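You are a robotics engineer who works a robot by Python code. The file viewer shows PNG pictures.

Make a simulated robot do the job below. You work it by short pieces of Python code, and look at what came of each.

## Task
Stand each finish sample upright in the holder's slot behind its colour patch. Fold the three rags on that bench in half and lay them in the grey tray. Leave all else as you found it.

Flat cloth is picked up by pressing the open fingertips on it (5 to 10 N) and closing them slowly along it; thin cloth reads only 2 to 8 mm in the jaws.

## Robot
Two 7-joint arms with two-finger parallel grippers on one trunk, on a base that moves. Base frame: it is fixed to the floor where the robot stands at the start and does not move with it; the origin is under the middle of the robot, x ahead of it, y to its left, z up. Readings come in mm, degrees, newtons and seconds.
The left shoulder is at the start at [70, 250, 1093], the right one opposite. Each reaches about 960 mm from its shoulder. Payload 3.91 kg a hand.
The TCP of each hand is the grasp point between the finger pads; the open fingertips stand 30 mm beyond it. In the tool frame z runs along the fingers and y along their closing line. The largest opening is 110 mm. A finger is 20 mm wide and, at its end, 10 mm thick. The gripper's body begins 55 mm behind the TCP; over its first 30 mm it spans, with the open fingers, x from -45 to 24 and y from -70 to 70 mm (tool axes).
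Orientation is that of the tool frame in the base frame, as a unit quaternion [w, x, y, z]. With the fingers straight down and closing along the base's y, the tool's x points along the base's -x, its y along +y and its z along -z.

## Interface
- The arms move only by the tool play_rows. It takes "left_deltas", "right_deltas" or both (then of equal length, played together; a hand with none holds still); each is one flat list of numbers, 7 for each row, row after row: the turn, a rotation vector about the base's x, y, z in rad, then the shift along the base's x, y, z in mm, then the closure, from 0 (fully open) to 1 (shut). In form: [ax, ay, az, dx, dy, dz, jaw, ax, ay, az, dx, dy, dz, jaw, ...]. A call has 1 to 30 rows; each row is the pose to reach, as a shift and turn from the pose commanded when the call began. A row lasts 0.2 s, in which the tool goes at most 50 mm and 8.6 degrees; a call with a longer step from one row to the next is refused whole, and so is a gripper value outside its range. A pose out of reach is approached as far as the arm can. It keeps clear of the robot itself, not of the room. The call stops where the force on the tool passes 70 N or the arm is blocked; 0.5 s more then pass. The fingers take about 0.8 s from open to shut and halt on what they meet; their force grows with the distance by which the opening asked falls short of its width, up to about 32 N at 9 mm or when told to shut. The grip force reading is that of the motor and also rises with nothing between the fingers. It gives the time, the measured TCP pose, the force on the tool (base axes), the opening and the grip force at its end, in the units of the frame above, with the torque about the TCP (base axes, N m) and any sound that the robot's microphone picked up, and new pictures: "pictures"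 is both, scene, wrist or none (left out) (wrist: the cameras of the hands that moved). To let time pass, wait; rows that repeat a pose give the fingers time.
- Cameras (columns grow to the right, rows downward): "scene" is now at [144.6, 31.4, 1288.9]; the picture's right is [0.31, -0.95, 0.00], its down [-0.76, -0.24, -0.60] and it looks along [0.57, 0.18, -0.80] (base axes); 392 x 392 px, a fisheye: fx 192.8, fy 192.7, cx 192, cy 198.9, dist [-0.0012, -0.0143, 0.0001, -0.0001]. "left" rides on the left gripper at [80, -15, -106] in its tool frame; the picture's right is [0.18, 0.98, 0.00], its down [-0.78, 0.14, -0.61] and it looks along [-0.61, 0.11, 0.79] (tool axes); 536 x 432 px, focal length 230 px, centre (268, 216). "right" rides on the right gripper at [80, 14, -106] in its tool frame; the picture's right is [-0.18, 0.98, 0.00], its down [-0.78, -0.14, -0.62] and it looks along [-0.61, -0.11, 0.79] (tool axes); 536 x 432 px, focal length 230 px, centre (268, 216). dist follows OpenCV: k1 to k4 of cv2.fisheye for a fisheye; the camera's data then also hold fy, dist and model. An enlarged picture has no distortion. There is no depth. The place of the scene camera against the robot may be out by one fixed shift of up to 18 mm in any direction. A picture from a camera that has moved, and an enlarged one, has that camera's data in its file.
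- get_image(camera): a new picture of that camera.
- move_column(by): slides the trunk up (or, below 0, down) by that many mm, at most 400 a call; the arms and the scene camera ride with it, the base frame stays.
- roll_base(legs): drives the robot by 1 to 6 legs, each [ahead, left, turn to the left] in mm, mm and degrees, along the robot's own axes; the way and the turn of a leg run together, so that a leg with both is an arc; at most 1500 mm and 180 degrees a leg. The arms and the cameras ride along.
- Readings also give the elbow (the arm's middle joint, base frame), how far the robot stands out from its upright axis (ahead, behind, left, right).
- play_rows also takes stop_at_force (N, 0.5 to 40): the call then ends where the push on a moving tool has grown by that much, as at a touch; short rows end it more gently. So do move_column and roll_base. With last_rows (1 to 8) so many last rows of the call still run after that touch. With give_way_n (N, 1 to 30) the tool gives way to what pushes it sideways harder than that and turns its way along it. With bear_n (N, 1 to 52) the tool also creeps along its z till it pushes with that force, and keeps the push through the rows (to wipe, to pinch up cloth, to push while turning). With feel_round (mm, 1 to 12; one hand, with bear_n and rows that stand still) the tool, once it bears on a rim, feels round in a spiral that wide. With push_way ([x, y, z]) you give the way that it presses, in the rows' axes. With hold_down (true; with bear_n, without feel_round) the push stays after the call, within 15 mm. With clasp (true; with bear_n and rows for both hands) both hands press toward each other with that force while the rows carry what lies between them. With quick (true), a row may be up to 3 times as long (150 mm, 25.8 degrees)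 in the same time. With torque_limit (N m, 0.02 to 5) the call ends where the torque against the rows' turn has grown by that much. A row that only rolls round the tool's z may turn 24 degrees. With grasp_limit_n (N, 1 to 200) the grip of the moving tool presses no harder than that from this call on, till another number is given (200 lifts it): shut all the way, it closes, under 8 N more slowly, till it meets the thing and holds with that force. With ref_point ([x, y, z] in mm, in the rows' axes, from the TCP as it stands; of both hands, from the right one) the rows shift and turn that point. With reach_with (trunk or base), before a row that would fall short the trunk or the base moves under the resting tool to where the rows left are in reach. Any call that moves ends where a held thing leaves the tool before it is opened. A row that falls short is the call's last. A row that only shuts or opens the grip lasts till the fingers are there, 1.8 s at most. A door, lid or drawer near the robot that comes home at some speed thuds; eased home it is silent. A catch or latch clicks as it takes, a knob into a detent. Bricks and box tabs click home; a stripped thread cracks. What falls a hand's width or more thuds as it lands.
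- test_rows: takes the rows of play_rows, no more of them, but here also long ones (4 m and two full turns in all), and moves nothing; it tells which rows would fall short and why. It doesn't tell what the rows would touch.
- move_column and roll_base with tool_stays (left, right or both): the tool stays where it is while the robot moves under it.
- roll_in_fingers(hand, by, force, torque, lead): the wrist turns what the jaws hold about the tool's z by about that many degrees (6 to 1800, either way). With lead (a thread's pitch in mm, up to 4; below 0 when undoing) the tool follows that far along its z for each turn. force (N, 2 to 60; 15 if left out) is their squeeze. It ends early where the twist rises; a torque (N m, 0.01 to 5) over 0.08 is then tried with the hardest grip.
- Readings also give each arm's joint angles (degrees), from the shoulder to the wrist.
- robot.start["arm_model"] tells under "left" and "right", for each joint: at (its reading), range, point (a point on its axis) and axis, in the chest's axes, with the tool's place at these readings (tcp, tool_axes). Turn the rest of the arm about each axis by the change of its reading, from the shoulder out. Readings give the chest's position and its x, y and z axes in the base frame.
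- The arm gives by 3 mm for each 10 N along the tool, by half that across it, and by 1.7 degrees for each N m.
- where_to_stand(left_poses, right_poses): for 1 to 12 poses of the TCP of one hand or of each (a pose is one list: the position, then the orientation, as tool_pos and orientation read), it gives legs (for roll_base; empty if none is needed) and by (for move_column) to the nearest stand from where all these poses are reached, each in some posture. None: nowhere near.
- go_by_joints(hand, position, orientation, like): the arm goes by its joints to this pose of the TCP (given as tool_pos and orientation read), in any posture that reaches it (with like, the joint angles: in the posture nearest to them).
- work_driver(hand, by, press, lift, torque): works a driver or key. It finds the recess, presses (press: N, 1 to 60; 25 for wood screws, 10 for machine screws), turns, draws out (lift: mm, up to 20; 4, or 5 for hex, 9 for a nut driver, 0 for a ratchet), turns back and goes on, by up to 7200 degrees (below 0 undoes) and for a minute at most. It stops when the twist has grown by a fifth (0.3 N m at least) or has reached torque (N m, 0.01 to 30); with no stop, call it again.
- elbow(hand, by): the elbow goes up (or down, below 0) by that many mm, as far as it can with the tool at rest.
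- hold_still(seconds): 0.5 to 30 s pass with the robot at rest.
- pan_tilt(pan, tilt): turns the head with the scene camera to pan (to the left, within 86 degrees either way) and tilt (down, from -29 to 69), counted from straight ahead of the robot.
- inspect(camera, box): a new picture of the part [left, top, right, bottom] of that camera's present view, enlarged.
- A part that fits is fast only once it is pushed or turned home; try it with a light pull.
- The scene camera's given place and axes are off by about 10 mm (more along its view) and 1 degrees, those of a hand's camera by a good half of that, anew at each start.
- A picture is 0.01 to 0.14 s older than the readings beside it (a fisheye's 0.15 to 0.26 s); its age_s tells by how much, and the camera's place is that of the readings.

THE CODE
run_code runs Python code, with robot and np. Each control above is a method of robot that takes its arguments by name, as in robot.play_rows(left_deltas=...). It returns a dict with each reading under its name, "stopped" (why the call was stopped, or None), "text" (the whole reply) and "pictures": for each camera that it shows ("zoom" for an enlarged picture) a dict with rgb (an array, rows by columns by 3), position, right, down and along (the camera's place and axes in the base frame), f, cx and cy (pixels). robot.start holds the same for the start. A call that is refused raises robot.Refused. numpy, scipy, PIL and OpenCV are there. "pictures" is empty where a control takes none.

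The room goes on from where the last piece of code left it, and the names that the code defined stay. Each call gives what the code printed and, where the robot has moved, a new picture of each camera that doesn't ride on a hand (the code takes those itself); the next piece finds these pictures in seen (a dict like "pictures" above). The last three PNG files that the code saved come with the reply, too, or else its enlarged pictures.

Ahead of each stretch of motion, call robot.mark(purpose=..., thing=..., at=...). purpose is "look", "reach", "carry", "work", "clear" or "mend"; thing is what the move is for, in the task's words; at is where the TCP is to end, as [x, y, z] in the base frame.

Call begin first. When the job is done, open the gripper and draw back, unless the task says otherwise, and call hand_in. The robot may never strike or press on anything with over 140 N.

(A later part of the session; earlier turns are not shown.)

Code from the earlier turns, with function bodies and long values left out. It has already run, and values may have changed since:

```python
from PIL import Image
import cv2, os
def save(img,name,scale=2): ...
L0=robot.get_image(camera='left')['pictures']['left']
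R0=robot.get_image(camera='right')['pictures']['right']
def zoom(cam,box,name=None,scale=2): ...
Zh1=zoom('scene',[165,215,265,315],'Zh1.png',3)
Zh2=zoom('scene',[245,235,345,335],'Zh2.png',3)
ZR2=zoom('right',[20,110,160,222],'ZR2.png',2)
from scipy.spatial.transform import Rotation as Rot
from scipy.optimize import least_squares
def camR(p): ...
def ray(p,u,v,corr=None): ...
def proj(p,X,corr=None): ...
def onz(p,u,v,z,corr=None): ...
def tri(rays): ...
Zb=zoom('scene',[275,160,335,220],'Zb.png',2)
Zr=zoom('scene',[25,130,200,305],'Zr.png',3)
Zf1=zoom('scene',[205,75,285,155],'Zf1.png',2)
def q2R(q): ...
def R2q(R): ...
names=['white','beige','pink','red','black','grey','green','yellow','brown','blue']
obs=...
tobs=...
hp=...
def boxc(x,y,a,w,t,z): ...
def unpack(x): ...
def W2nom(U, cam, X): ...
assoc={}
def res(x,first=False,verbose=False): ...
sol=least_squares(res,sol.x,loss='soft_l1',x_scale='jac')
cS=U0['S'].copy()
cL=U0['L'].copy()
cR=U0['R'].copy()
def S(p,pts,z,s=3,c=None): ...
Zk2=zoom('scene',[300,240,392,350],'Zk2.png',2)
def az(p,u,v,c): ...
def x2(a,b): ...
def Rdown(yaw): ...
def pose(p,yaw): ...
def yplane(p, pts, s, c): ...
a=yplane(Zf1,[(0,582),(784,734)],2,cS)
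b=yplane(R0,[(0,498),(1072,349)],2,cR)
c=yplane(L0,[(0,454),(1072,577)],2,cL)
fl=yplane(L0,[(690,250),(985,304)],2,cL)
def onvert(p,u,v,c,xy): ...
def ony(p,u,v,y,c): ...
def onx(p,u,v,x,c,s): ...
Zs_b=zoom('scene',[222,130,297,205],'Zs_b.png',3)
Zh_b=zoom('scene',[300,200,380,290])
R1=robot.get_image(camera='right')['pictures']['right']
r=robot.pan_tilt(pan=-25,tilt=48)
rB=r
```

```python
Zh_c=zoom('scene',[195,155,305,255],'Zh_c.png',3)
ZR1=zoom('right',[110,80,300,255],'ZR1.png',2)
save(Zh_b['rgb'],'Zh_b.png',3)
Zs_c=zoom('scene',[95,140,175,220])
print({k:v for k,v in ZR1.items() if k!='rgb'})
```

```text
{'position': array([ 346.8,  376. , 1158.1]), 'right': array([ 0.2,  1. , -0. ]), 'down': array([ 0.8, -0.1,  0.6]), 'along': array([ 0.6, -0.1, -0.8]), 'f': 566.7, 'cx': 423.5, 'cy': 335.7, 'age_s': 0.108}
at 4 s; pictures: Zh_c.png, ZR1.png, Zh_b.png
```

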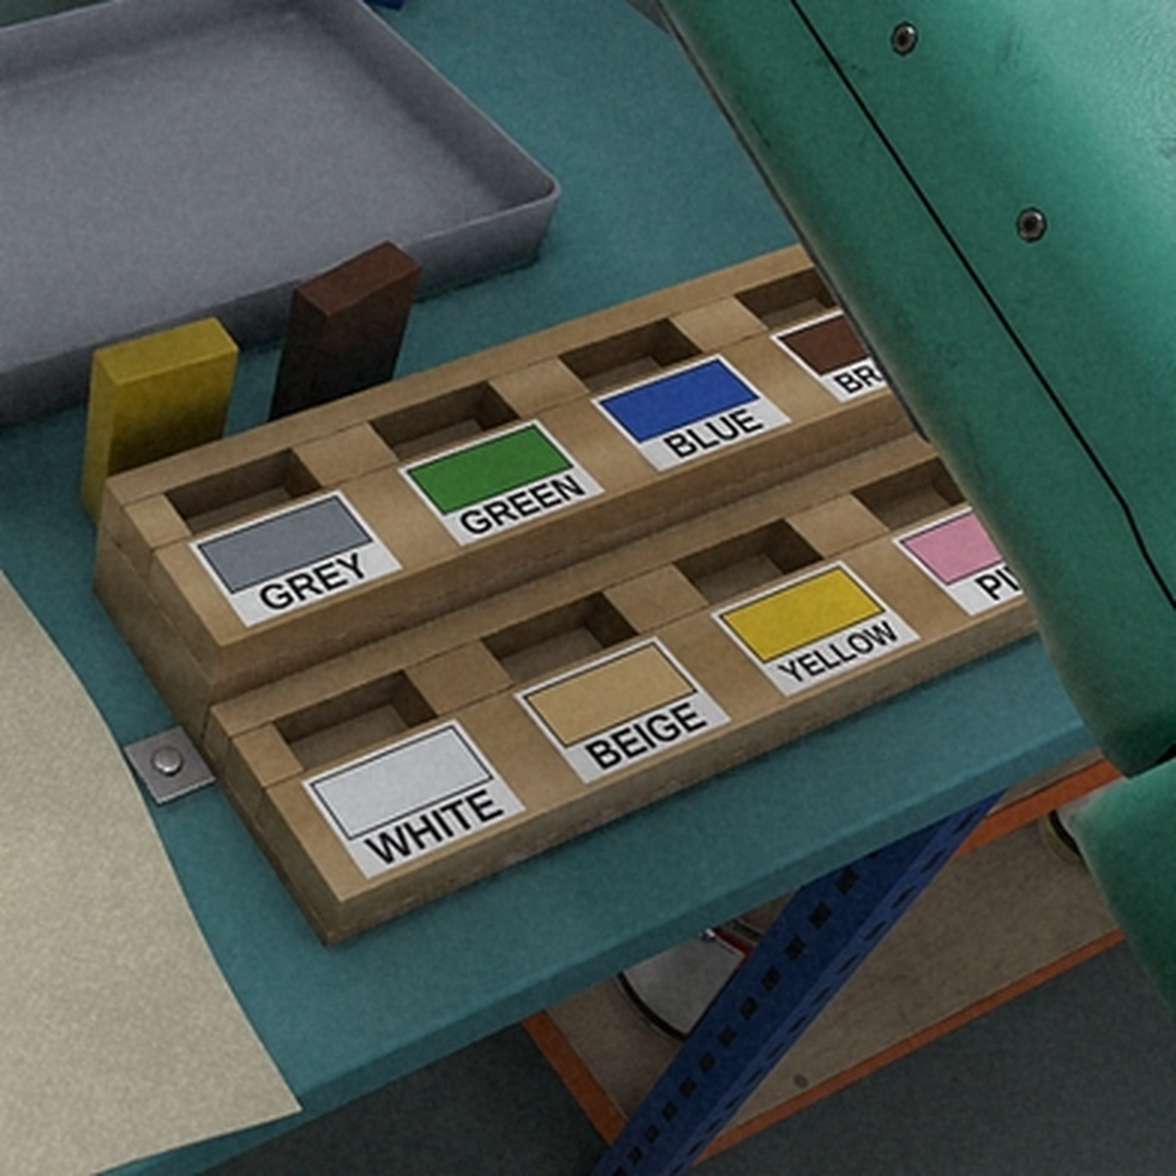

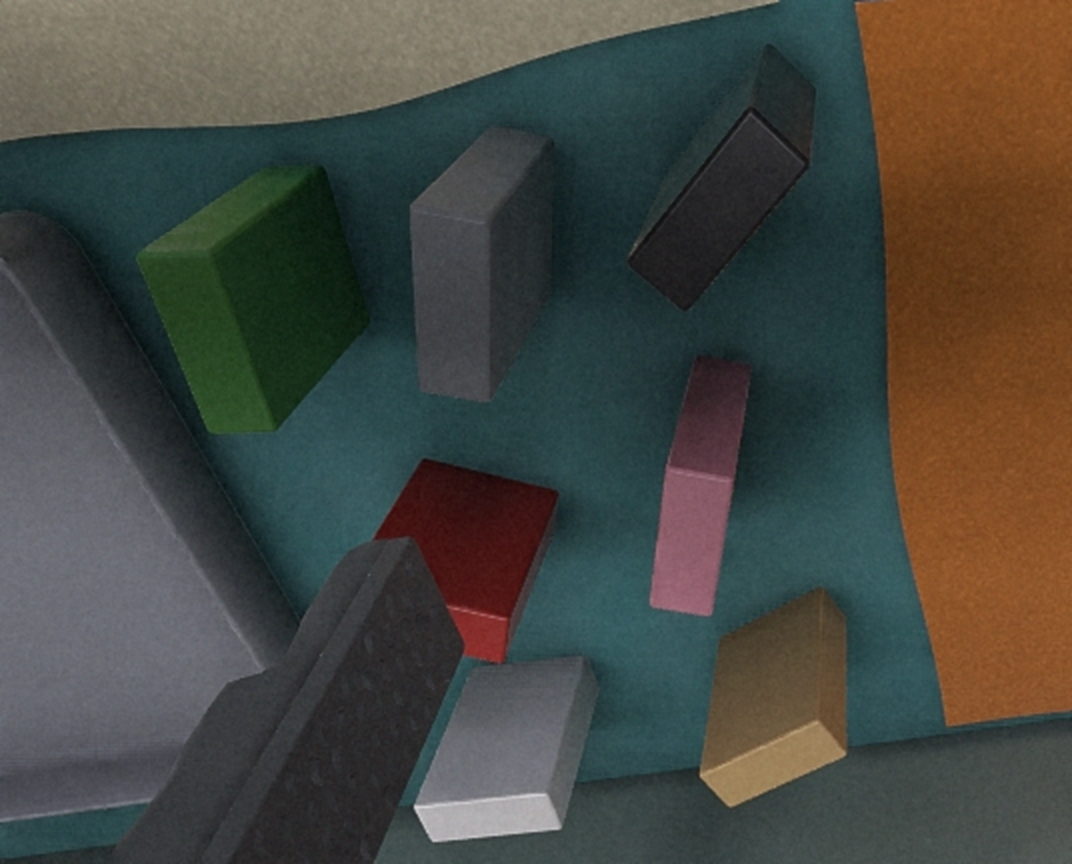

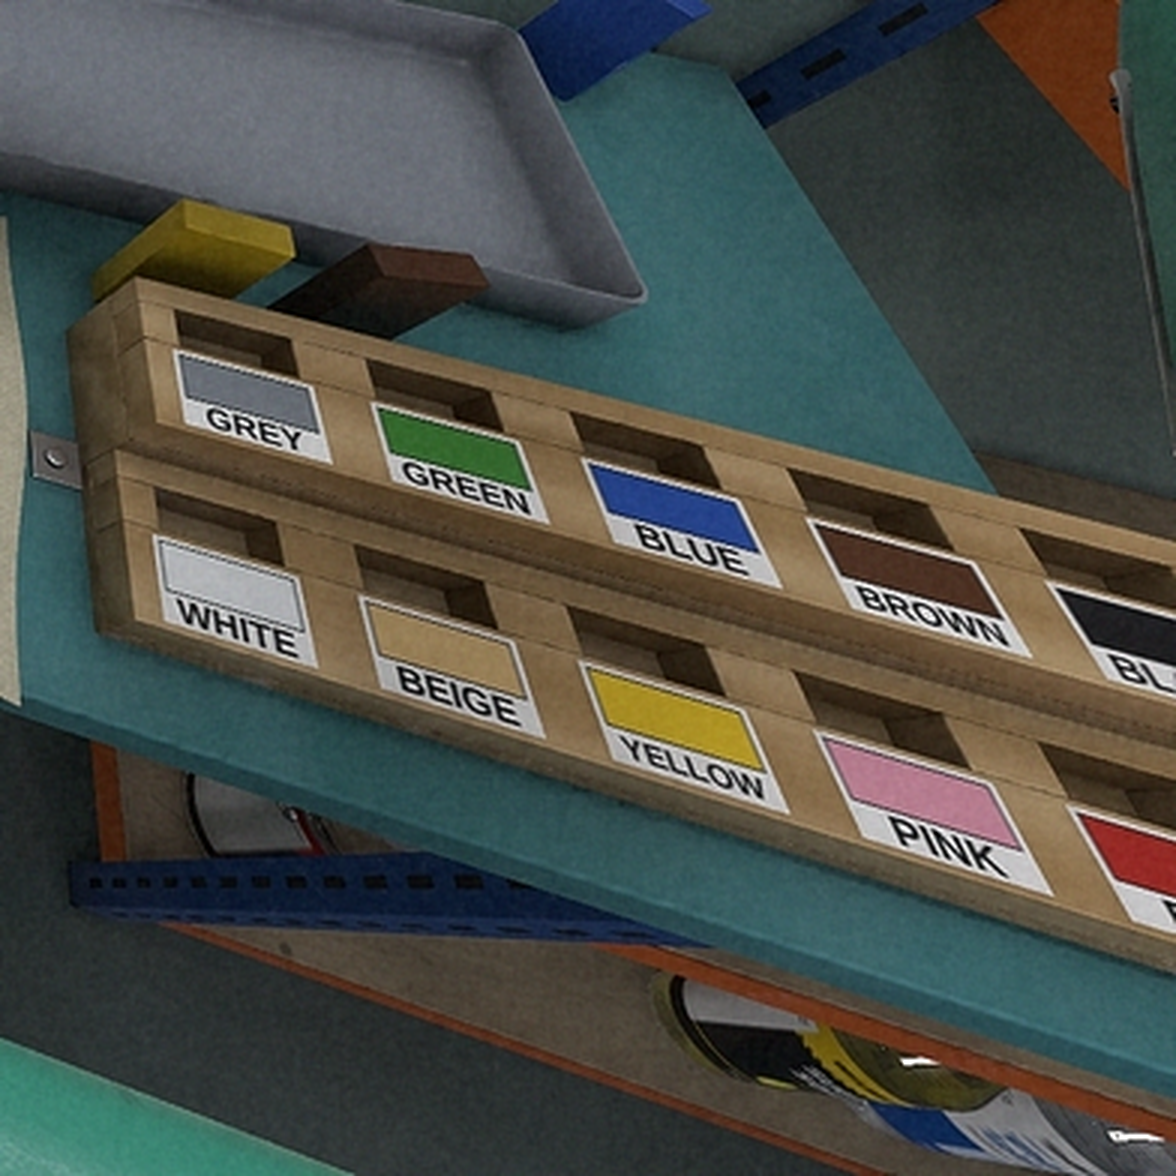

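```python
slots={'white':(0,0),'beige':(0,1),'yellow':(0,2),'pink':(0,3),'red':(0,4),'grey':(1,0),'green':(1,1),'blue':(1,2),'brown':(1,3),'black':(1,4)}
HP=['hx','hy','yaw','D','pitch','z1','z2','uf','ub','ws','ds','l0','l1','wl','z0']
def hpt(H,kind,name=None):
    hx,hy,yaw,D,pitch,z1,z2,uf,ub,ws,ds,l0,l1,wl,z0=H
    if name is not None:
        row,col=slots[name]; u0=row*D; v0=(col+.5)*pitch; z=(z1,z2)[row]
    if kind=='slot': P=[(u0+ub,v0-ws/2,z),(u0+ub,v0+ws/2,z),(u0+uf,v0+ws/2,z),(u0+uf,v0-ws/2,z)]
    elif kind=='floor': P=[(u0+ub,v0-ws/2,z-ds),(u0+ub,v0+ws/2,z-ds),(u0+uf,v0+ws/2,z-ds),(u0+uf,v0-ws/2,z-ds)]
    elif kind=='label': P=[(u0+l1,v0-wl/2,z+.3),(u0+l1,v0+wl/2,z+.3),(u0+l0,v0+wl/2,z+.3),(u0+l0,v0-wl/2,z+.3)]
    elif kind=='upper': P=[(2*D,0,z2),(2*D,5*pitch,z2),(D,5*pitch,z2),(D,0,z2)]
    elif kind=='lower': P=[(D,0,z1),(D,5*pitch,z1),(0,5*pitch,z1),(0,0,z1)]
    elif kind=='base': P=[(2*D,0,z0),(2*D,5*pitch,z0),(0,5*pitch,z0),(0,0,z0)]
    P=np.array(P,float); c,s=np.cos(yaw),np.sin(yaw)
    return np.stack([hx+c*P[:,0]+s*P[:,1],hy+s*P[:,0]-c*P[:,1],P[:,2]],1)
N=None
hobs=[(Zh1,'SA',[('upper',N,[(340,232),N,N,(237,537)]),('lower',N,[N,N,N,(121,925)]),
 ('slot','grey',[(380,295),(581,360),(564,438),(360,372)]),('slot','green',[(707,399),(920,467),(911,549),(693,477)]),('slot','blue',[(1057,509),N,N,(1051,592)]),
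 ('slot','white',[(279,648),(485,725),(466,815),(256,738)]),('slot','beige',[(617,768),(839,847),(828,945),(600,861)]),('slot','yellow',[(981,895),N,N,(974,993)]),
 ('label','grey',[(336,380),(575,457),(538,618),(287,533)]),('label','green',[(673,489),(929,570),(909,742),(639,652)]),('label','white',[(229,749),(477,837),(433,1029),(173,930)]),('label','beige',[(579,876),(845,969),N,(540,1070)])]),
(Zh2,'SA',[('slot','blue',[(128,211),(261,253),(261,304),(125,260)]),('slot','brown',[(345,279),(487,323),(494,378),(345,331)]),('slot','black',[(577,350),(728,398),(741,457),(583,406)]),
 ('slot','yellow',[(84,433),(222,482),(221,544),(80,492)]),('slot','pink',[(310,511),(459,564),(464,632),(309,575)]),('slot','red',[(553,596),(712,655),(724,724),(558,662)]),
 ('upper',N,[N,(765,373),(828,623),N]),('lower',N,[N,N,(815,922),N]),
 ('label','blue',[(114,266),(272,316),(274,424),(106,366)]),('label','brown',[(337,338),(508,391),(521,510),(340,447)]),('label','black',[(575,414),(757,472),(788,599),(592,533)]),
 ('label','yellow',[(69,501),(233,559),(232,688),(57,622)]),('label','pink',[(301,585),(479,647),(493,787),(303,717)]),('label','red',[(552,675),(745,742),(776,897),(571,819)])]),
(Zh_c,'SC',[('slot','grey',[(163,493),(295,447),(322,487),(190,535)]),('floor','grey',[N,(286,483),N,N]),('slot','green',[(369,421),(489,380),(520,417),(400,461)]),('floor','green',[N,(476,416),N,N]),
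 ('slot','blue',[(558,357),(671,319),(703,353),(591,393)]),('slot','white',[(273,720),(407,669),(438,717),(302,772)]),('floor','white',[N,(395,707),N,N]),('slot','beige',[(481,638),(603,590),(638,635),(515,686)]),('floor','beige',[N,(588,627),N,N]),
 ('slot','yellow',[(675,561),(786,517),(823,558),(711,605)]),('upper',N,[(108,479),N,N,(220,648)]),('base',N,[(93,590),N,N,(326,945)]),('lower',N,[N,N,N,(342,903)]),
 ('label','grey',[(190,542),(340,491),(402,568),(247,627)]),('label','green',[(398,468),(537,419),(606,491),(462,546)]),('label','blue',[(591,400),(721,355),(792,421),(658,472)]),
 ('label','white',[(302,780),(455,720),(526,809),(368,878)]),('label','beige',[(514,696),(656,638),(731,721),(584,784)]),('label','yellow',[(711,613),(841,560),(920,636),(784,696)])]),
(Zh_b,'SB',[('label','grey',[(173,347),(315,384),(333,464),(183,423)]),('label','green',[(371,401),(526,443),(550,524),(391,480)]),('label','blue',[(582,458),(749,501),(783,588),(610,540)]),('label','brown',[(806,516),(986,564),(1032,657),(845,606)]),
 ('label','white',[(152,533),(301,578),(318,668),(164,619)]),('label','beige',[(359,594),(521,642),(547,737),(377,685)]),('label','yellow',[(579,659),(755,710),(790,813),(607,756)]),('label','pink',[(814,728),(1004,784),(1053,896),(857,834)]),('base',N,[(66,330),N,N,(99,633)])])]
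obs2=[(p,c+'A',s,d) for p,c,s,d in obs]+[
(Zs_b,'SB',3,{'beige':([(342,239),(508,233),(526,274),(354,278)],[(289,496)]),'white':([(733,278),(910,315),(907,353),(725,315)],[]),'pink':([(334,490),(425,399),(486,429),(392,519)],[]),
 'red':([(657,469),(694,439),(860,526),(824,559)],[(711,773)]),'black':([(133,662),(308,616),(344,665),(167,710)],[(80,874),(111,920),(272,877)]),'grey':([(465,739),(552,630),(622,662),(531,771)],[(380,948),(444,981)]),'green':([(808,691),(885,714),(850,848),(773,824)],[(651,1028),(722,1054)])}),
(Zh_c,'SC',3,{'yellow':([(93,351),(218,317),(239,351),(113,386)],[]),'brown':([(294,289),(388,240),(422,266),(327,316)],[])}),
(ZR1,'RB',2,{'green':([(138,256),(211,252),(275,432),(208,433)],[(324,166),(369,322)]),'grey':([(411,205),(489,220),(490,402),(420,390)],[(553,141),(493,127)]),'black':([(751,108),(809,164),(686,310),(628,262)],[(769,44),(815,91)]),
 'pink':([(668,466),(732,477),(713,615),(650,606)],[(697,356),(751,364)]),'beige':([(699,773),(820,721),(847,755),(729,807)],[(823,588),(847,617)]),'white':([(415,805),(547,793),(562,828),(432,842)],[(585,657),(598,684)]),'red':([(508,618),(502,662)],[(424,459),(558,491)])})]
import itertools
def unpack2(x):
    U=unpack(x); U['H']=np.r_[x[70:84],U['dim'][3]]; U['A']=x[84:90]; U['SC']=x[90:96]; U['SB']=x[96:102]; return U
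def pj(U,pic,cam,X):
    if cam[1]=='A':
        X=(X-U['A'][:3]-[0,0,1000])@Rot.from_rotvec(U['A'][3:]).as_matrix()+[0,0,1000]
    c=U[cam[0]].copy()
    if cam in('SC','SB'): c=c+U[cam]
    if cam[0]!='S':
        h=U['h'+cam[0]]; p=hp[cam[0]][0] if cam[1]=='A' else np.array(rB['right_tool_pos'])
        X=(X-p-h[:3])@Rot.from_rotvec(h[3:]).as_matrix()+p
    return proj(pic,X,c)
def res2(x,first=False,verbose=False):
    U=unpack2(x); w,t,h,z0=U['dim']; r=[]
    for k,(pic,cam,s,d) in enumerate(obs2):
        ee=[]
        for n,(tp,bt) in d.items():
            b=U['box'][names.index(n)]
            for lv,(pts,z) in enumerate(((tp,z0+h),(bt,z0))):
                if not pts: continue
                pr=pj(U,pic,cam,boxc(*b,w,t,z)); pts=np.array(pts)/s
                if first:
                    if lv==0:
                        best=None
                        for perm in itertools.permutations(range(4),len(pts)):
                            e=pr[list(perm)]-pts; c=((e-e.mean(0))**2).sum()+0.1*(e**2).sum()
                            if best is None or c<best[0]: best=(c,list(perm),e.mean(0))
                        assoc[k,n,lv]=best[1]; off=best[2]
                    else: assoc[k,n,lv]=[int(np.argmin(np.linalg.norm(pr-off-p,axis=1))) for p in pts]
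                ee+=list((pr[assoc[k,n,lv]]-pts).ravel())
        if verbose: print(cam,np.sqrt(np.mean(np.square(ee))).round(2))
        r+=[e/0.8 for e in ee]
    for pic,cam,lst in hobs:
        ee=[]
        for kind,n,pts in lst:
            pr=pj(U,pic,cam,hpt(U['H'],kind,n))
            for a,b in zip(pr,pts):
                if b is not None: ee+=list(a-np.array(b)/3)
        if verbose: print('H',cam,np.sqrt(np.mean(np.square(ee))).round(2))
        r+=[e/0.6 for e in ee]
    sx,y1,y2,sz=U['scr']
    for pic,cam,s,hand,kind,px in tobs:
        if isinstance(kind,int): T=np.array([sx,[-y1,-y2,y2,y1][kind],sz]); sg=0.7
        else: T=np.array([kind[0]*U['tip'][0]/10,kind[1],U['tip'][1]]); sg=1.5
        p,R=hp[hand]; h=U['h'+hand]
        X=p+h[:3]+Rot.from_rotvec(h[3:]).as_matrix()@R@T
        r+=list((proj(pic,W2nom(U,cam,X[None]),U[cam])[0]-np.array(px)/s)/sg)
    r+=list(U['S'][:3]/10)+list(U['S'][3:]/0.012)
    for c in 'LR':
        k=1 if c=='L' else 0.05
        r+=list(U[c][:3]/4)+list(U[c][3:]/0.008)+list(U['h'+c][:3]/(3.0*k))+list(U['h'+c][3:]/0.005)
    r+=[(U['tip'][0]-10)/1,(U['tip'][1]-30)/0.5]
    r+=list(U['A'][:3]/[5,5,.5])+list(U['A'][3:]/[.001,.001,.005])+list(U['SC'][:3]/5)+list(U['SC'][3:]/.005)+list(U['SB'][:3]/.5)+list(U['SB'][3:]/.001)
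    return np.array(r)
x0=np.r_[sol.x,177,80,0,75,79,840,865,42,62,50,15,4,40,58,np.zeros(18)]
res2(x0,True)
sol2=least_squares(res2,x0,loss='soft_l1',x_scale='jac',max_nfev=30); res2(sol2.x,True); sol2=least_squares(res2,sol2.x,loss='soft_l1',x_scale='jac',max_nfev=30)
U1=unpack2(sol2.x); res2(sol2.x,verbose=True)
for k in ['S','L','R','hL','hR','A','SB','SC']: print(k,U1[k][:3],np.degrees(U1[k][3:]).round(2).tolist())
print(U1['dim'],U1['scr'],U1['tip']); print({k:round(v,3) for k,v in zip(HP,U1['H'].tolist())})
for n,b in zip(names,U1['box']): print(n,b[:2],round(np.degrees(b[2]),1),'slot',hpt(U1['H'],'slot',n).mean(0))
```

```text
SA 0.41
SA 0.42
SA 0.65
LA 1.06
RA 0.9
RA 0.47
SB 0.47
SC 0.55
RB 0.59
H SA 0.52
H SA 0.44
H SC 0.48
H SB 1.05
S [0.6 8.1 8.5] [-0.42, 0.3, -0.54]
L [-0.9  2.5 -6.1] [0.33, 0.15, 0.52]
R [ 3.5 -2.6  2.2] [-0.5, 0.33, -0.03]
hL [-3.2 -2.9 -4.2] [-0.01, 0.33, -0.07]
hR [0. 0. 0.] [0.27, -0.32, -0.18]
A [-0.2  1.9 -0.3] [0.01, -0.01, -0.02]
SB [-1.8  0.  -0.6] [-0.03, -0.03, -0.01]
SC [-3.8  1.3 -1.3] [-0.16, -0.12, -0.02]
[ 44.7  16.8  73.1 816.7] [ 22.7  45.4  24.9 -62.6] [ 9.5 30. ]
{'hx': 173.469, 'hy': 80.157, 'yaw': 0.001, 'D': 74.386, 'pitch': 77.468, 'z1': 843.663, 'z2': 873.58, 'uf': 42.31, 'ub': 60.997, 'ws': 48.315, 'ds': 17.61, 'l0': 3.156, 'l1': 38.572, 'wl': 55.786, 'z0': 816.677}
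white [592.8 215.7] -2.1 slot [225.2  41.5 843.7]
beige [586.  313.5] 20.8 slot [225.3 -36.  843.7]
pink [501.8 308.8] 68.7 slot [ 225.5 -190.9  843.7]
red [514.2 227.3] -26.3 slot [ 225.6 -268.4  843.7]
black [418.1 337. ] 37.9 slot [ 300.  -268.3  873.6]
grey [428.3 270.1] 69.5 slot [299.6  41.6 873.6]
green [427.1 208.5] 81.5 slot [299.7 -35.9 873.6]
yellow [352.5  42.7] -2.0 slot [ 225.4 -113.4  843.7]
brown [357.3 -35.9] 11.3 slot [ 299.9 -190.8  873.6]
blue [ 605.6 -215. ] -50.0 slot [ 299.8 -113.3  873.6]
at 4 s; pictures: none, as the robot has not moved
```

```python
from scipy.ndimage import map_coordinates, gaussian_filter
cS=U1['S'].copy(); cR=U1['R'].copy(); cL=U1['L'].copy(); H=U1['H'].copy(); SW,ST,SH,ZB=U1['dim']
box={n:b.copy() for n,b in zip(names,U1['box'])}
last=rB
def cur(hand='right'): return np.array(last[hand+'_tool_pos'],float),q2R(last[hand+'_orientation'])
jawcmd={'left':0.,'right':0.}
def J(w): return float(np.clip(1-w/110.,0,1))
def Rt(yaw,lean=0.):
    # lean>0: the wrist leans to the camera's side (tool +x)
    return Rdown(yaw)@Rot.from_euler('y',-lean,degrees=True).as_matrix()
def dense(hand,wps,blend):
    p0,R0=cur(hand); X=[np.r_[0,0,0,0,0,0,jawcmd[hand]]]
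    for p,R,j in wps:
        rv=X[-1][:3] if R is None else Rot.from_matrix(R@R0.T).as_rotvec()
        X.append(np.r_[rv,np.array(p,float)-p0,X[-1][6] if j is None else j])
    X=np.array(X); n=len(X)-1; L=np.maximum(np.linalg.norm(np.diff(X[:,3:6],axis=0),axis=1),1e-6)
    bl=np.broadcast_to(blend,(n+1,)); out=[]
    for s in np.linspace(0,n,n*100+1):
        i=int(round(s)); k=min(int(s),n-1); x=X[k]+(s-k)*(X[k+1]-X[k])
        if 0<i<n:
            a=min(.5,bl[i]/L[i-1]); b=min(.5,bl[i]/L[i]); d=s-i
            if a>0 and b>0 and -a<=d<=b:
                t=.5+.5*(d/a if d<0 else d/b)
                x=(1-t)**2*(X[i]+a*(X[i-1]-X[i]))+2*t*(1-t)*X[i]+t*t*(X[i]+b*(X[i+1]-X[i]))
        out.append(x)
    return np.array(out)
def mkrows(paths,v=44,w=7.8,blend=30,ramp=2.0,nmin=1):
    D={h:dense(h,wp,blend) for h,wp in paths.items()}
    ds=np.max([np.maximum.reduce([np.linalg.norm(np.diff(d[:,3:6],axis=0),axis=1)/v,np.degrees(np.linalg.norm(np.diff(d[:,:3],axis=0),axis=1))/w,np.abs(np.diff(d[:,6]))/0.25]) for d in D.values()],0)+1e-9
    s=np.r_[0,np.cumsum(ds)]; T=s[-1]; N=max(nmin,int(np.ceil(T+min(ramp,T))))
    tt=np.linspace(0,N,2001); rr=max(min(ramp,N-T,N/2),1e-3); vel=np.minimum(1,np.minimum(tt,N-tt)/rr); ss=np.r_[0,np.cumsum((vel[1:]+vel[:-1])/2)]; ss*=T/ss[-1]
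    sk=np.interp(np.arange(1,N+1),tt,ss)
    return {h:np.stack([np.interp(sk,s,d[:,i]) for i in range(7)],1) for h,d in D.items()}
def brief(r,hands=('right',)):
    for h in hands:
        R=q2R(r[h+'_orientation'])
        print(h,'t',r['clock'],'pos',r[h+'_tool_pos'],'z',R[:,2].round(3).tolist(),'yaw',round(np.degrees(np.arctan2(-R[0,1],R[1,1])),1),'F',r[h+'_force'],'w',r[h+'_width'],'g',r[h+'_gripper_force'],'elbow',r[h+'_elbow'],'q',r[h+'_joint angles'])
    if r['stopped']: print('STOPPED',r['stopped'])
    known=('clock','left_','right_','trunk','robot x','stands','chest','head','at ')
    for l in r['text'].split('\n'):
        if not l.startswith(known): print('  >',l)
def play(rows,**kw):
    global last
    a={h+'_deltas':[float(v) for v in np.array(R_).ravel()] for h,R_ in rows.items()}
    kw.setdefault('pictures','none')
    last=robot.play_rows(**a,**kw)
    for h,R_ in rows.items(): jawcmd[h]=float(np.array(R_)[-1,6])
    brief(last,tuple(rows)); return last
def test(rows):
    print(robot.test_rows(**{h+'_deltas':[float(v) for v in np.array(R_).ravel()] for h,R_ in rows.items()})['text'])
def go(wps,hand='right',v=44,w=7.8,blend=30,ramp=2.0,nmin=1,**kw):
    return play(mkrows({hand:wps},v,w,blend,ramp,nmin),**kw)
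print(Rt(0,20)[:,2])
ZT=ZB+SH
b=box['grey']
rows=mkrows({'right':[((b[0],b[1],ZT+45),Rt(np.degrees(b[2])-90),J(36))]}); print(rows['right'].round(2)); test(rows)
for n in ['grey','white','red','black']:
    s=hpt(H,'slot',n).mean(0)
    test(mkrows({'right':[((b[0],b[1],1020),Rt(-20),None),((s[0],s[1],1020),Rt(-90),None),((s[0],s[1],s[2]+62),Rt(-90),None)]}))
```

```text
[ 0.3  0.  -0.9]
[[   0.    -0.    -0.     0.2   -5.8   -7.4    0. ]
 [   0.    -0.    -0.1    0.7  -23.   -29.4    0.2]
 [   0.    -0.    -0.2    1.3  -46.   -58.9    0.3]
 [   0.    -0.    -0.3    2.   -69.   -88.3    0.5]
 [   0.    -0.    -0.3    2.5  -86.2 -110.4    0.6]
 [   0.    -0.    -0.4    2.6  -92.  -117.8    0.7]]
every row is in reach
every row is in reach
every row is in reach
every row is in reach
every row is in reach
at 4 s; pictures: scene
```

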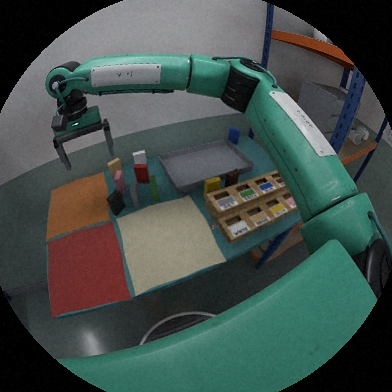

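```python
robot.mark(purpose='reach',thing='grey finish sample',at=[float(b[0]),float(b[1]),float(ZT+6)])
play(rows)
from PIL import ImageDraw
def draw(p,segs,name,scale=2,corr=None,pts=None):
    im=Image.fromarray(p['rgb']).resize((p['rgb'].shape[1]*scale,p['rgb'].shape[0]*scale),Image.LANCZOS); d=ImageDraw.Draw(im)
    for A,B in segs:
        q=proj(p,np.array([A,B]),corr)*scale; d.line([tuple(q[0]),tuple(q[1])],fill=(255,255,0),width=1)
    if pts is not None:
        for u,v in np.array(pts)*scale: d.ellipse([u-1,v-1,u+1,v+1],fill=(255,0,255))
    im.save(name)
def boxedges(C,R,dims,o):
    # visible edges of a box (centre C, axes R: thickness, width, height) from o; flag for silhouettes
    h=np.array(dims)/2; out=[]
    for k in range(3):
        i,j=[a for a in range(3) if a!=k]
        for si in(-1,1):
            for sj in(-1,1):
                m=C+R[:,i]*si*h[i]+R[:,j]*sj*h[j]
                v1=np.dot(o-m,R[:,i]*si)>0; v2=np.dot(o-m,R[:,j]*sj)>0
                if v1 or v2: out.append((m-R[:,k]*h[k],m+R[:,k]*h[k],v1!=v2))
    return out
def Rz(a): return Rot.from_euler('z',a).as_matrix()
def campos(p,c): return np.array(p['position'])+camR(p)@c[:3]
P=robot.get_image(camera='right')['pictures']['right']
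segs=[e[:2] for n,b_ in box.items() for e in boxedges(np.array([b_[0],b_[1],ZB+SH/2]),Rz(b_[2]),(ST,SW,SH),campos(P,cR)) if n not in('blue',)]
draw(P,segs,'a.png',2,cR)
```

```text
right t 6.0 pos [427.1, 269.3, 935.7] z [-0.0, -0.002, -1.0] yaw -20.6 F [0.1, -0.1, -0.3] w 36.2 g 0.1 elbow [291.1, -77.9, 1135.8] q [96.8, 24.4, -93.6, 96.9, -84.2, 88.4, -87.2]
  > right joints allow a turn about the tool's z of: [260.0, -80.0]
at 6 s; pictures: scene, a.png
```

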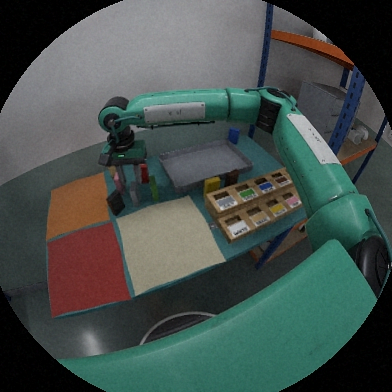

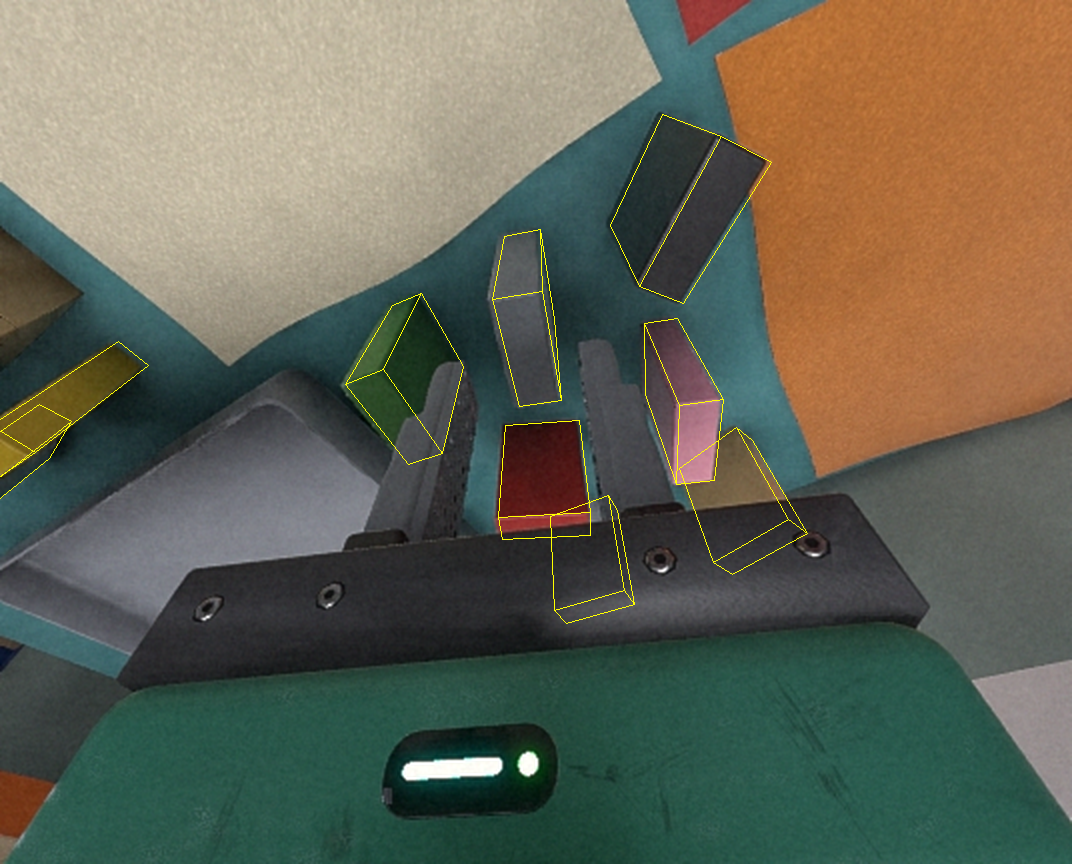

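```python
def boxpts(C,R,dims): return np.array([C+R@(np.array(s)*np.array(dims)/2) for s in itertools.product((-1,1),repeat=3)])
def hullmask(p,c,sets,grow=3):
    m=np.zeros(p['rgb'].shape[:2],np.uint8)
    for X in sets:
        zc=(X-campos(p,c))@camR(p)[:,2]
        if zc.min()<5: continue
        q=np.clip(proj(p,X,c),-5000,5000); cv2.fillConvexPoly(m,cv2.convexHull(q.round().astype(np.int32)),1)
    return cv2.dilate(m,np.ones((2*grow+1,2*grow+1),np.uint8))>0
def handsets(hand='right'):
    t,R=cur(hand); w=last[hand+'_width']/2; S_=[]
    for s in(-1,1):
        S_.append(boxpts(t+R@[0,s*(w+5),15],R,(20,10,30))); S_.append(boxpts(t+R@[0,s*(w+7),-25],R,(21,14,60)))
    S_.append(boxpts(t+R@[0,0,-68],R,(48,118,28)))
    return S_
def edgefit(p,c,model,x0,sig,mask=None,rs=(10,5,3),step=4,colour=True):
    img=gaussian_filter(np.log(p['rgb'].astype(float)+25),(0.9,0.9,0)); x=np.array(x0,float); x0=x.copy(); Hh,Ww=img.shape[:2]
    for r in rs:
        E=model(x); meas=[]
        for k,(A,B,pol) in enumerate(E):
            a,b_=proj(p,np.array([A,B]),c); Ln=np.linalg.norm(b_-a)
            if Ln<8 or Ln>3000: continue
            t=(b_-a)/Ln; nrm=np.array([-t[1],t[0]]); n=max(2,int(Ln/step))
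            sg=0
            if pol is not None:   # pol: (point on the one side, +1 if that side is brighter)
                sg=np.sign(np.dot(proj(p,pol[0],c)[0]-a,nrm))*pol[1]
            for f in np.linspace(.1,.9,n):
                q=a+f*(b_-a)
                if not(r+3<q[0]<Ww-r-3 and r+3<q[1]<Hh-r-3): continue
                if mask is not None and mask[int(q[1]),int(q[0])]: continue
                d=np.arange(-r-1,r+1.01,.5); pr=0
                for o in(-2,-1,0,1,2):
                    Q=q+o*t+d[:,None]*nrm-.5
                    pr=pr+np.stack([map_coordinates(img[...,ch],[Q[:,1],Q[:,0]],order=1) for ch in range(3)],1)/5
                g=np.gradient(pr,axis=0)*2
                g=np.linalg.norm(g,axis=1) if sg==0 else sg*g.sum(1)/1.73
                gw=g*np.exp(-.5*(d/(r*1.0))**2); i=int(np.argmax(gw[2:-2]))+2
                while 2<i<len(d)-3 and max(g[i-1],g[i+1])>g[i]: i+=1 if g[i+1]>g[i-1] else -1
                if g[i]<0.025 or i<=2 or i>=len(d)-3: continue
                den=g[i-1]-2*g[i]+g[i+1]; dd=d[i]+(.25*(g[i-1]-g[i+1])/den if den<0 else 0)
                meas.append((k,*(q+dd*nrm),min(1,g[i]/.08)))
        M=np.array(meas); K=M[:,0].astype(int)
        def f(x):
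            E=model(x); a=proj(p,np.array([e[0] for e in E]),c)[K]; b_=proj(p,np.array([e[1] for e in E]),c)[K]
            t=(b_-a)/np.linalg.norm(b_-a,axis=1)[:,None]; e=(M[:,1]-a[:,0])*t[:,1]-(M[:,2]-a[:,1])*t[:,0]
            return np.r_[e*M[:,3],(x-x0)/np.array(sig)*1.5]
        s=least_squares(f,x,loss='cauchy',f_scale=max(1.,r/4),x_scale=np.array(sig)); x=s.x
    e=s.fun[:len(M)]
    return x,M[:,1:3],(len(M),round(float(np.median(np.abs(e))),2))
def zoomon(X,hand='right',pad=18):
    P=robot.get_image(camera=hand)['pictures'][hand]; q=proj(P,X,cR if hand=='right' else cL)
    lo=np.maximum(q.min(0)-pad,0); hi=np.minimum(q.max(0)+pad,[536,432])
    return zoom(hand,[lo[0],lo[1],hi[0],hi[1]])
def see_sample(n,free=False,name='a.png'):
    b=box[n]; C=np.array([b[0],b[1],ZB+SH/2]); p=zoomon(boxpts(C,Rz(b[2]),(ST,SW,SH))); o=campos(p,cR)
    vis=None
    def model(x):
        return [(A,B,None) for A,B,s in boxedges2(x[:3],Rz(x[3]),x[4:7],o,C,Rz(b[2]))]
    oth=[boxpts(np.array([bb[0],bb[1],ZB+SH/2]),Rz(bb[2]),(ST,SW,SH)) for m,bb in box.items() if m!=n and np.hypot(*(bb[:2]-o[:2]))<np.hypot(*(b[:2]-o[:2]))]
    k=1 if free else .02
    x,pts,q=edgefit(p,cR,model,np.r_[C,b[2],ST,SW,SH],[4,4,1.5,.05,k,k,k],hullmask(p,cR,handsets()+oth),rs=(14,8,4,3))
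    draw(p,[e[:2] for e in model(x)],name,2,cR,pts); print(n,'seen',x[:3].round(2).tolist(),'shift',(x[:3]-C).round(2).tolist(),'yaw',round(np.degrees(x[3]),2),x[4:].round(2).tolist(),q)
    return x
def boxedges2(C,R,dims,o,C0,R0):
    # as boxedges, but what is visible is judged at the pose C0,R0
    h=np.array(dims)/2; h0=np.array([ST,SW,SH])/2; out=[]
    for k in range(3):
        i,j=[a for a in range(3) if a!=k]
        for si in(-1,1):
            for sj in(-1,1):
                m0=C0+R0[:,i]*si*h0[i]+R0[:,j]*sj*h0[j]; d=(o-m0)/np.linalg.norm(o-m0)
                v1=np.dot(d,R0[:,i]*si)>0.01; v2=np.dot(d,R0[:,j]*sj)>0.01
                m=C+R[:,i]*si*h[i]+R[:,j]*sj*h[j]
                if v1 or v2: out.append((m-R[:,k]*h[k],m+R[:,k]*h[k],v1!=v2))
    return out
xg=see_sample('grey',True)
_=see_sample('black',True,'b.png')
```

```text
grey seen [427.05, 269.16, 853.21] shift [-1.28, -0.96, -0.04] yaw 70.25 [17.29, 43.51, 78.58] (275, 0.62)
black seen [416.44, 335.76, 853.22] shift [-1.67, -1.25, -0.02] yaw 37.62 [16.22, 44.74, 78.39] (290, 0.11)
at 6 s; pictures: a.png, b.png
```

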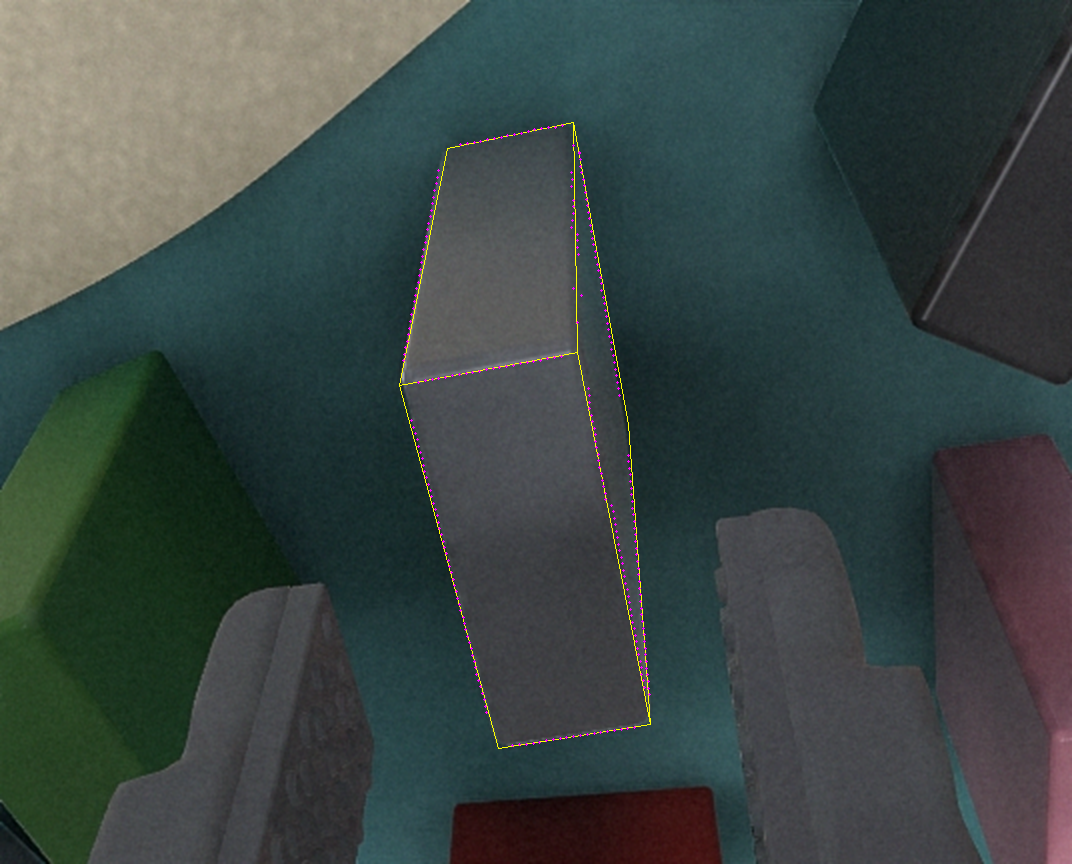

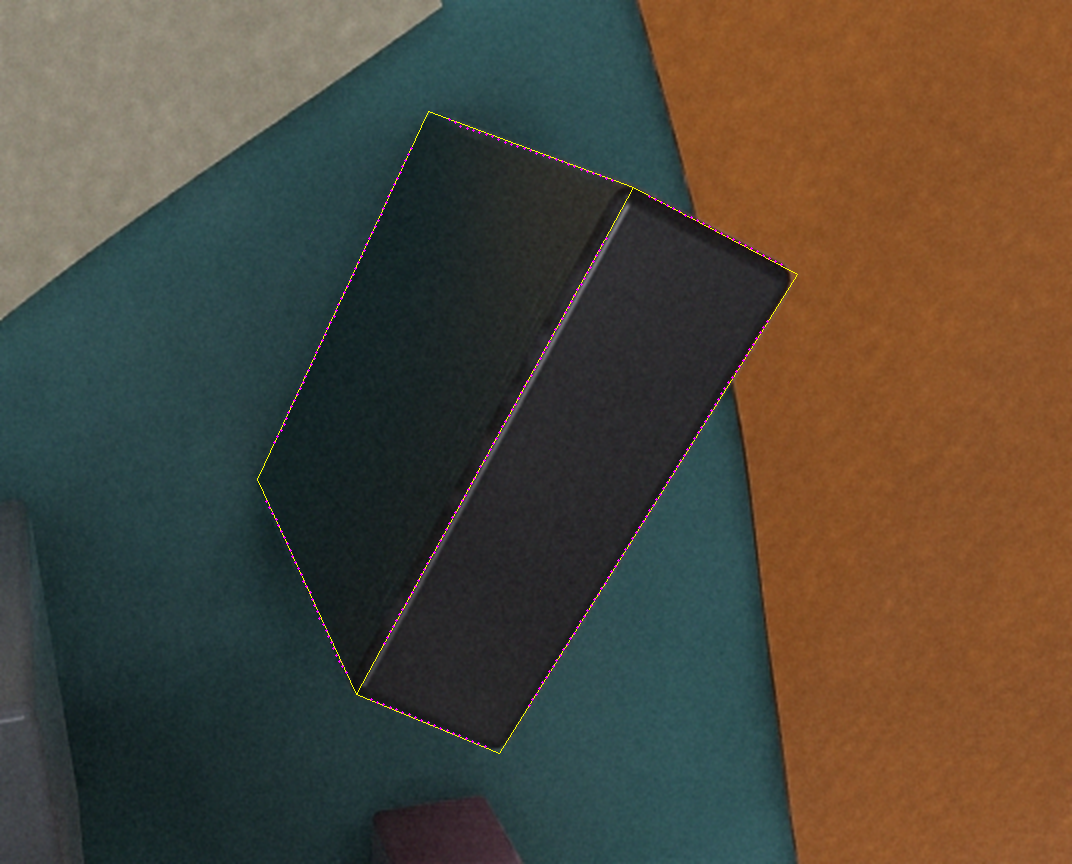

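```python
grp=['grey','black','green','pink']
Xall=np.vstack([boxpts(np.array([*box[n][:2],ZB+SH/2]),Rz(box[n][2]),(ST,SW,SH)) for n in grp])
pz=zoomon(Xall,pad=8); o=campos(pz,cR)
def mdl(x):
    Rg=Rot.from_rotvec([x[4],x[5],0]).as_matrix(); E=[]
    for i,n in enumerate(grp):
        b_=box[n]; C0=np.array([b_[0],b_[1],ZB+SH/2]); xx=x[6+3*i:9+3*i]
        for A,B,s in boxedges2(np.array([xx[0],xx[1],x[3]+x[2]/2]),Rz(xx[2]),x[:3],o,C0,Rz(b_[2])):
            E.append((o+Rg@(A-o),o+Rg@(B-o),None))
    return E
x0=np.r_[ST,SW,SH,ZB,0,0,np.concatenate([box[n] for n in grp])]
x,pts,q=edgefit(pz,cR,mdl,x0,[1,.05,5,5,.03,.03]+[5,5,.05]*4,hullmask(pz,cR,handsets()),rs=(8,5,3,2))
print(x[:4].round(2).tolist(),np.degrees(x[4:6]).round(2).tolist(),x[6:].reshape(4,3).round(2).tolist(),q)
draw(pz,[e[:2] for e in mdl(x)],'a.png',2,cR,pts)
draw(pz,[e[:2] for e in mdl(x0)],'b.png',2,cR)
```

```text
[17.16, 44.67, 73.47, 818.68] [-0.24, 0.28] [[427.81, 269.94, 1.23], [417.26, 336.45, 0.67], [426.27, 208.87, 1.41], [499.99, 308.5, 1.19]] (606, 0.43)
at 6 s; pictures: a.png, b.png
```

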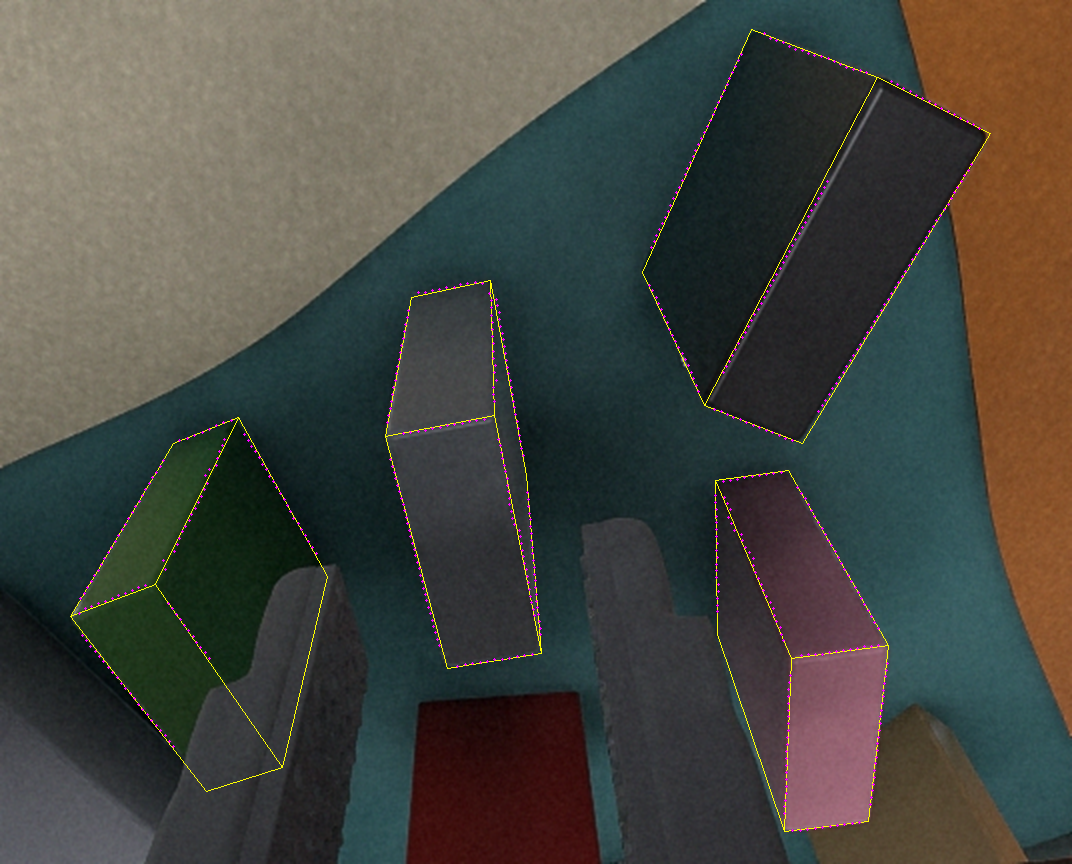

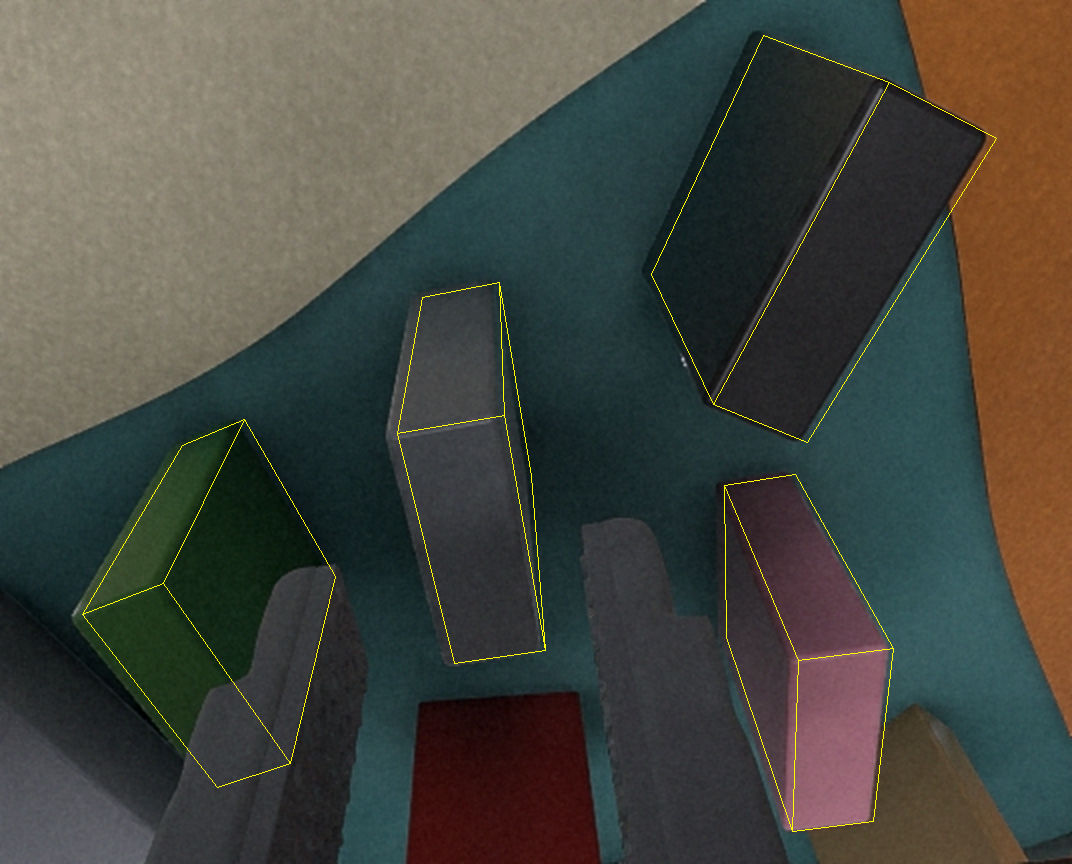

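```python
ST,SW,SH=17.1,44.7,73.4; ZB=818.0; ZT=ZB+SH
def grip(p,R,w,hand='right',via=None,**kw):
    rows=mkrows({hand:(via or [])+[(p,R,None)]},v=25,ramp=1.5,blend=8)[hand]
    e=rows[-1].copy(); c=e.copy(); c[6]=J(w)
    return play({hand:np.vstack([rows,e,c])},**kw)
r=grip((427.0,269.2,ZT-2),Rt(70.2-90),6)
gr=cur()
P=robot.get_image(camera='right')['pictures']['right']; save(P['rgb'],'a.png')
```

```text
right t 7.7 pos [427.4, 268.9, 889.5] z [-0.002, 0.002, -1.0] yaw -19.6 F [0.0, 0.1, 0.3] w 17.3 g 31.5 elbow [293.0, -78.0, 1116.9] q [94.5, 24.3, -97.0, 97.1, -86.7, 84.2, -88.0]
  > right joints allow a turn about the tool's z of: [260.0, -80.0]
at 8 s; pictures: scene, a.png
```

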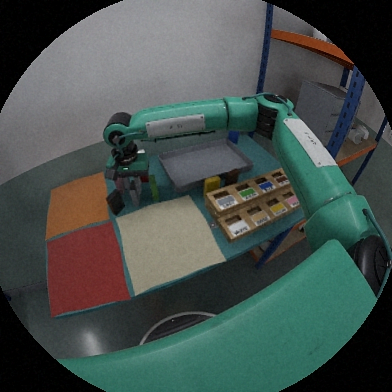

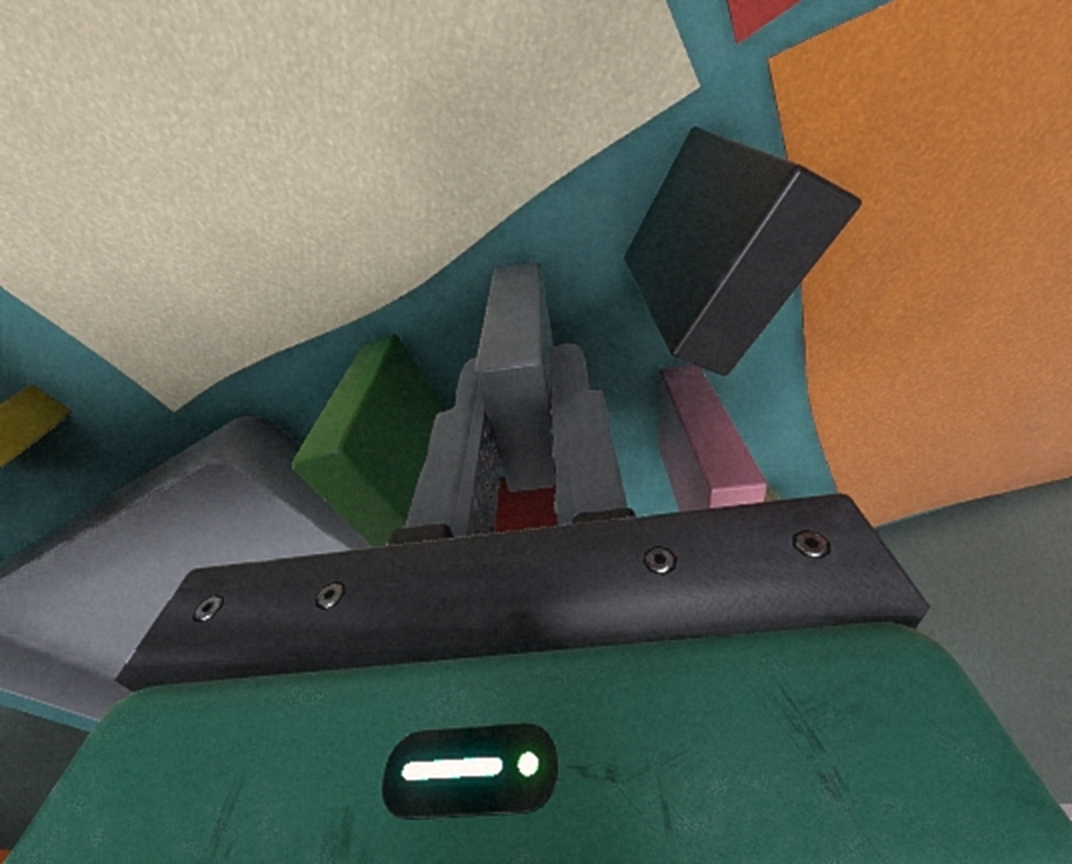

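```python
def slotc(n): return hpt(H,'slot',n).mean(0)
drop=gr[0][2]-ZB
s=slotc('grey'); g=gr[0]
robot.mark(purpose='carry',thing='grey finish sample',at=[float(s[0]),float(s[1]),float(s[2]-H[10]+drop)])
go([((g[0],g[1],ZT+28+drop),gr[1],None),((s[0],s[1],ZT+28+drop),Rt(-90),None),((s[0],s[1],s[2]+12+drop),Rt(-90),None)],blend=22)
def holder_edges(Hh,ns):
    E=[]
    for n in ns:
        for kind,sg in(('slot',-1),('label',1)):
            Q=hpt(Hh,kind,n); m=Q.mean(0)
            for i in range(4): E.append((Q[i],Q[(i+1)%4],(m,sg)))
    return E
P=robot.get_image(camera='right')['pictures']['right']
t,R=cur()
segs=[e[:2] for e in holder_edges(H,['grey','green','white','beige','blue','yellow'])]
draw(P,segs,'a.png',2,cR)
```

```text
right t 11.0 pos [299.3, 41.2, 957.1] z [-0.004, -0.007, -1.0] yaw -89.8 F [0.0, -0.1, -0.5] w 17.3 g 31.9 elbow [113.0, -280.0, 1141.0] q [105.0, 63.2, -97.5, 126.9, -81.2, 91.1, -26.8]
  > right joints allow a turn about the tool's z of: [200.0, -140.0]
at 11 s; pictures: scene, a.png
```

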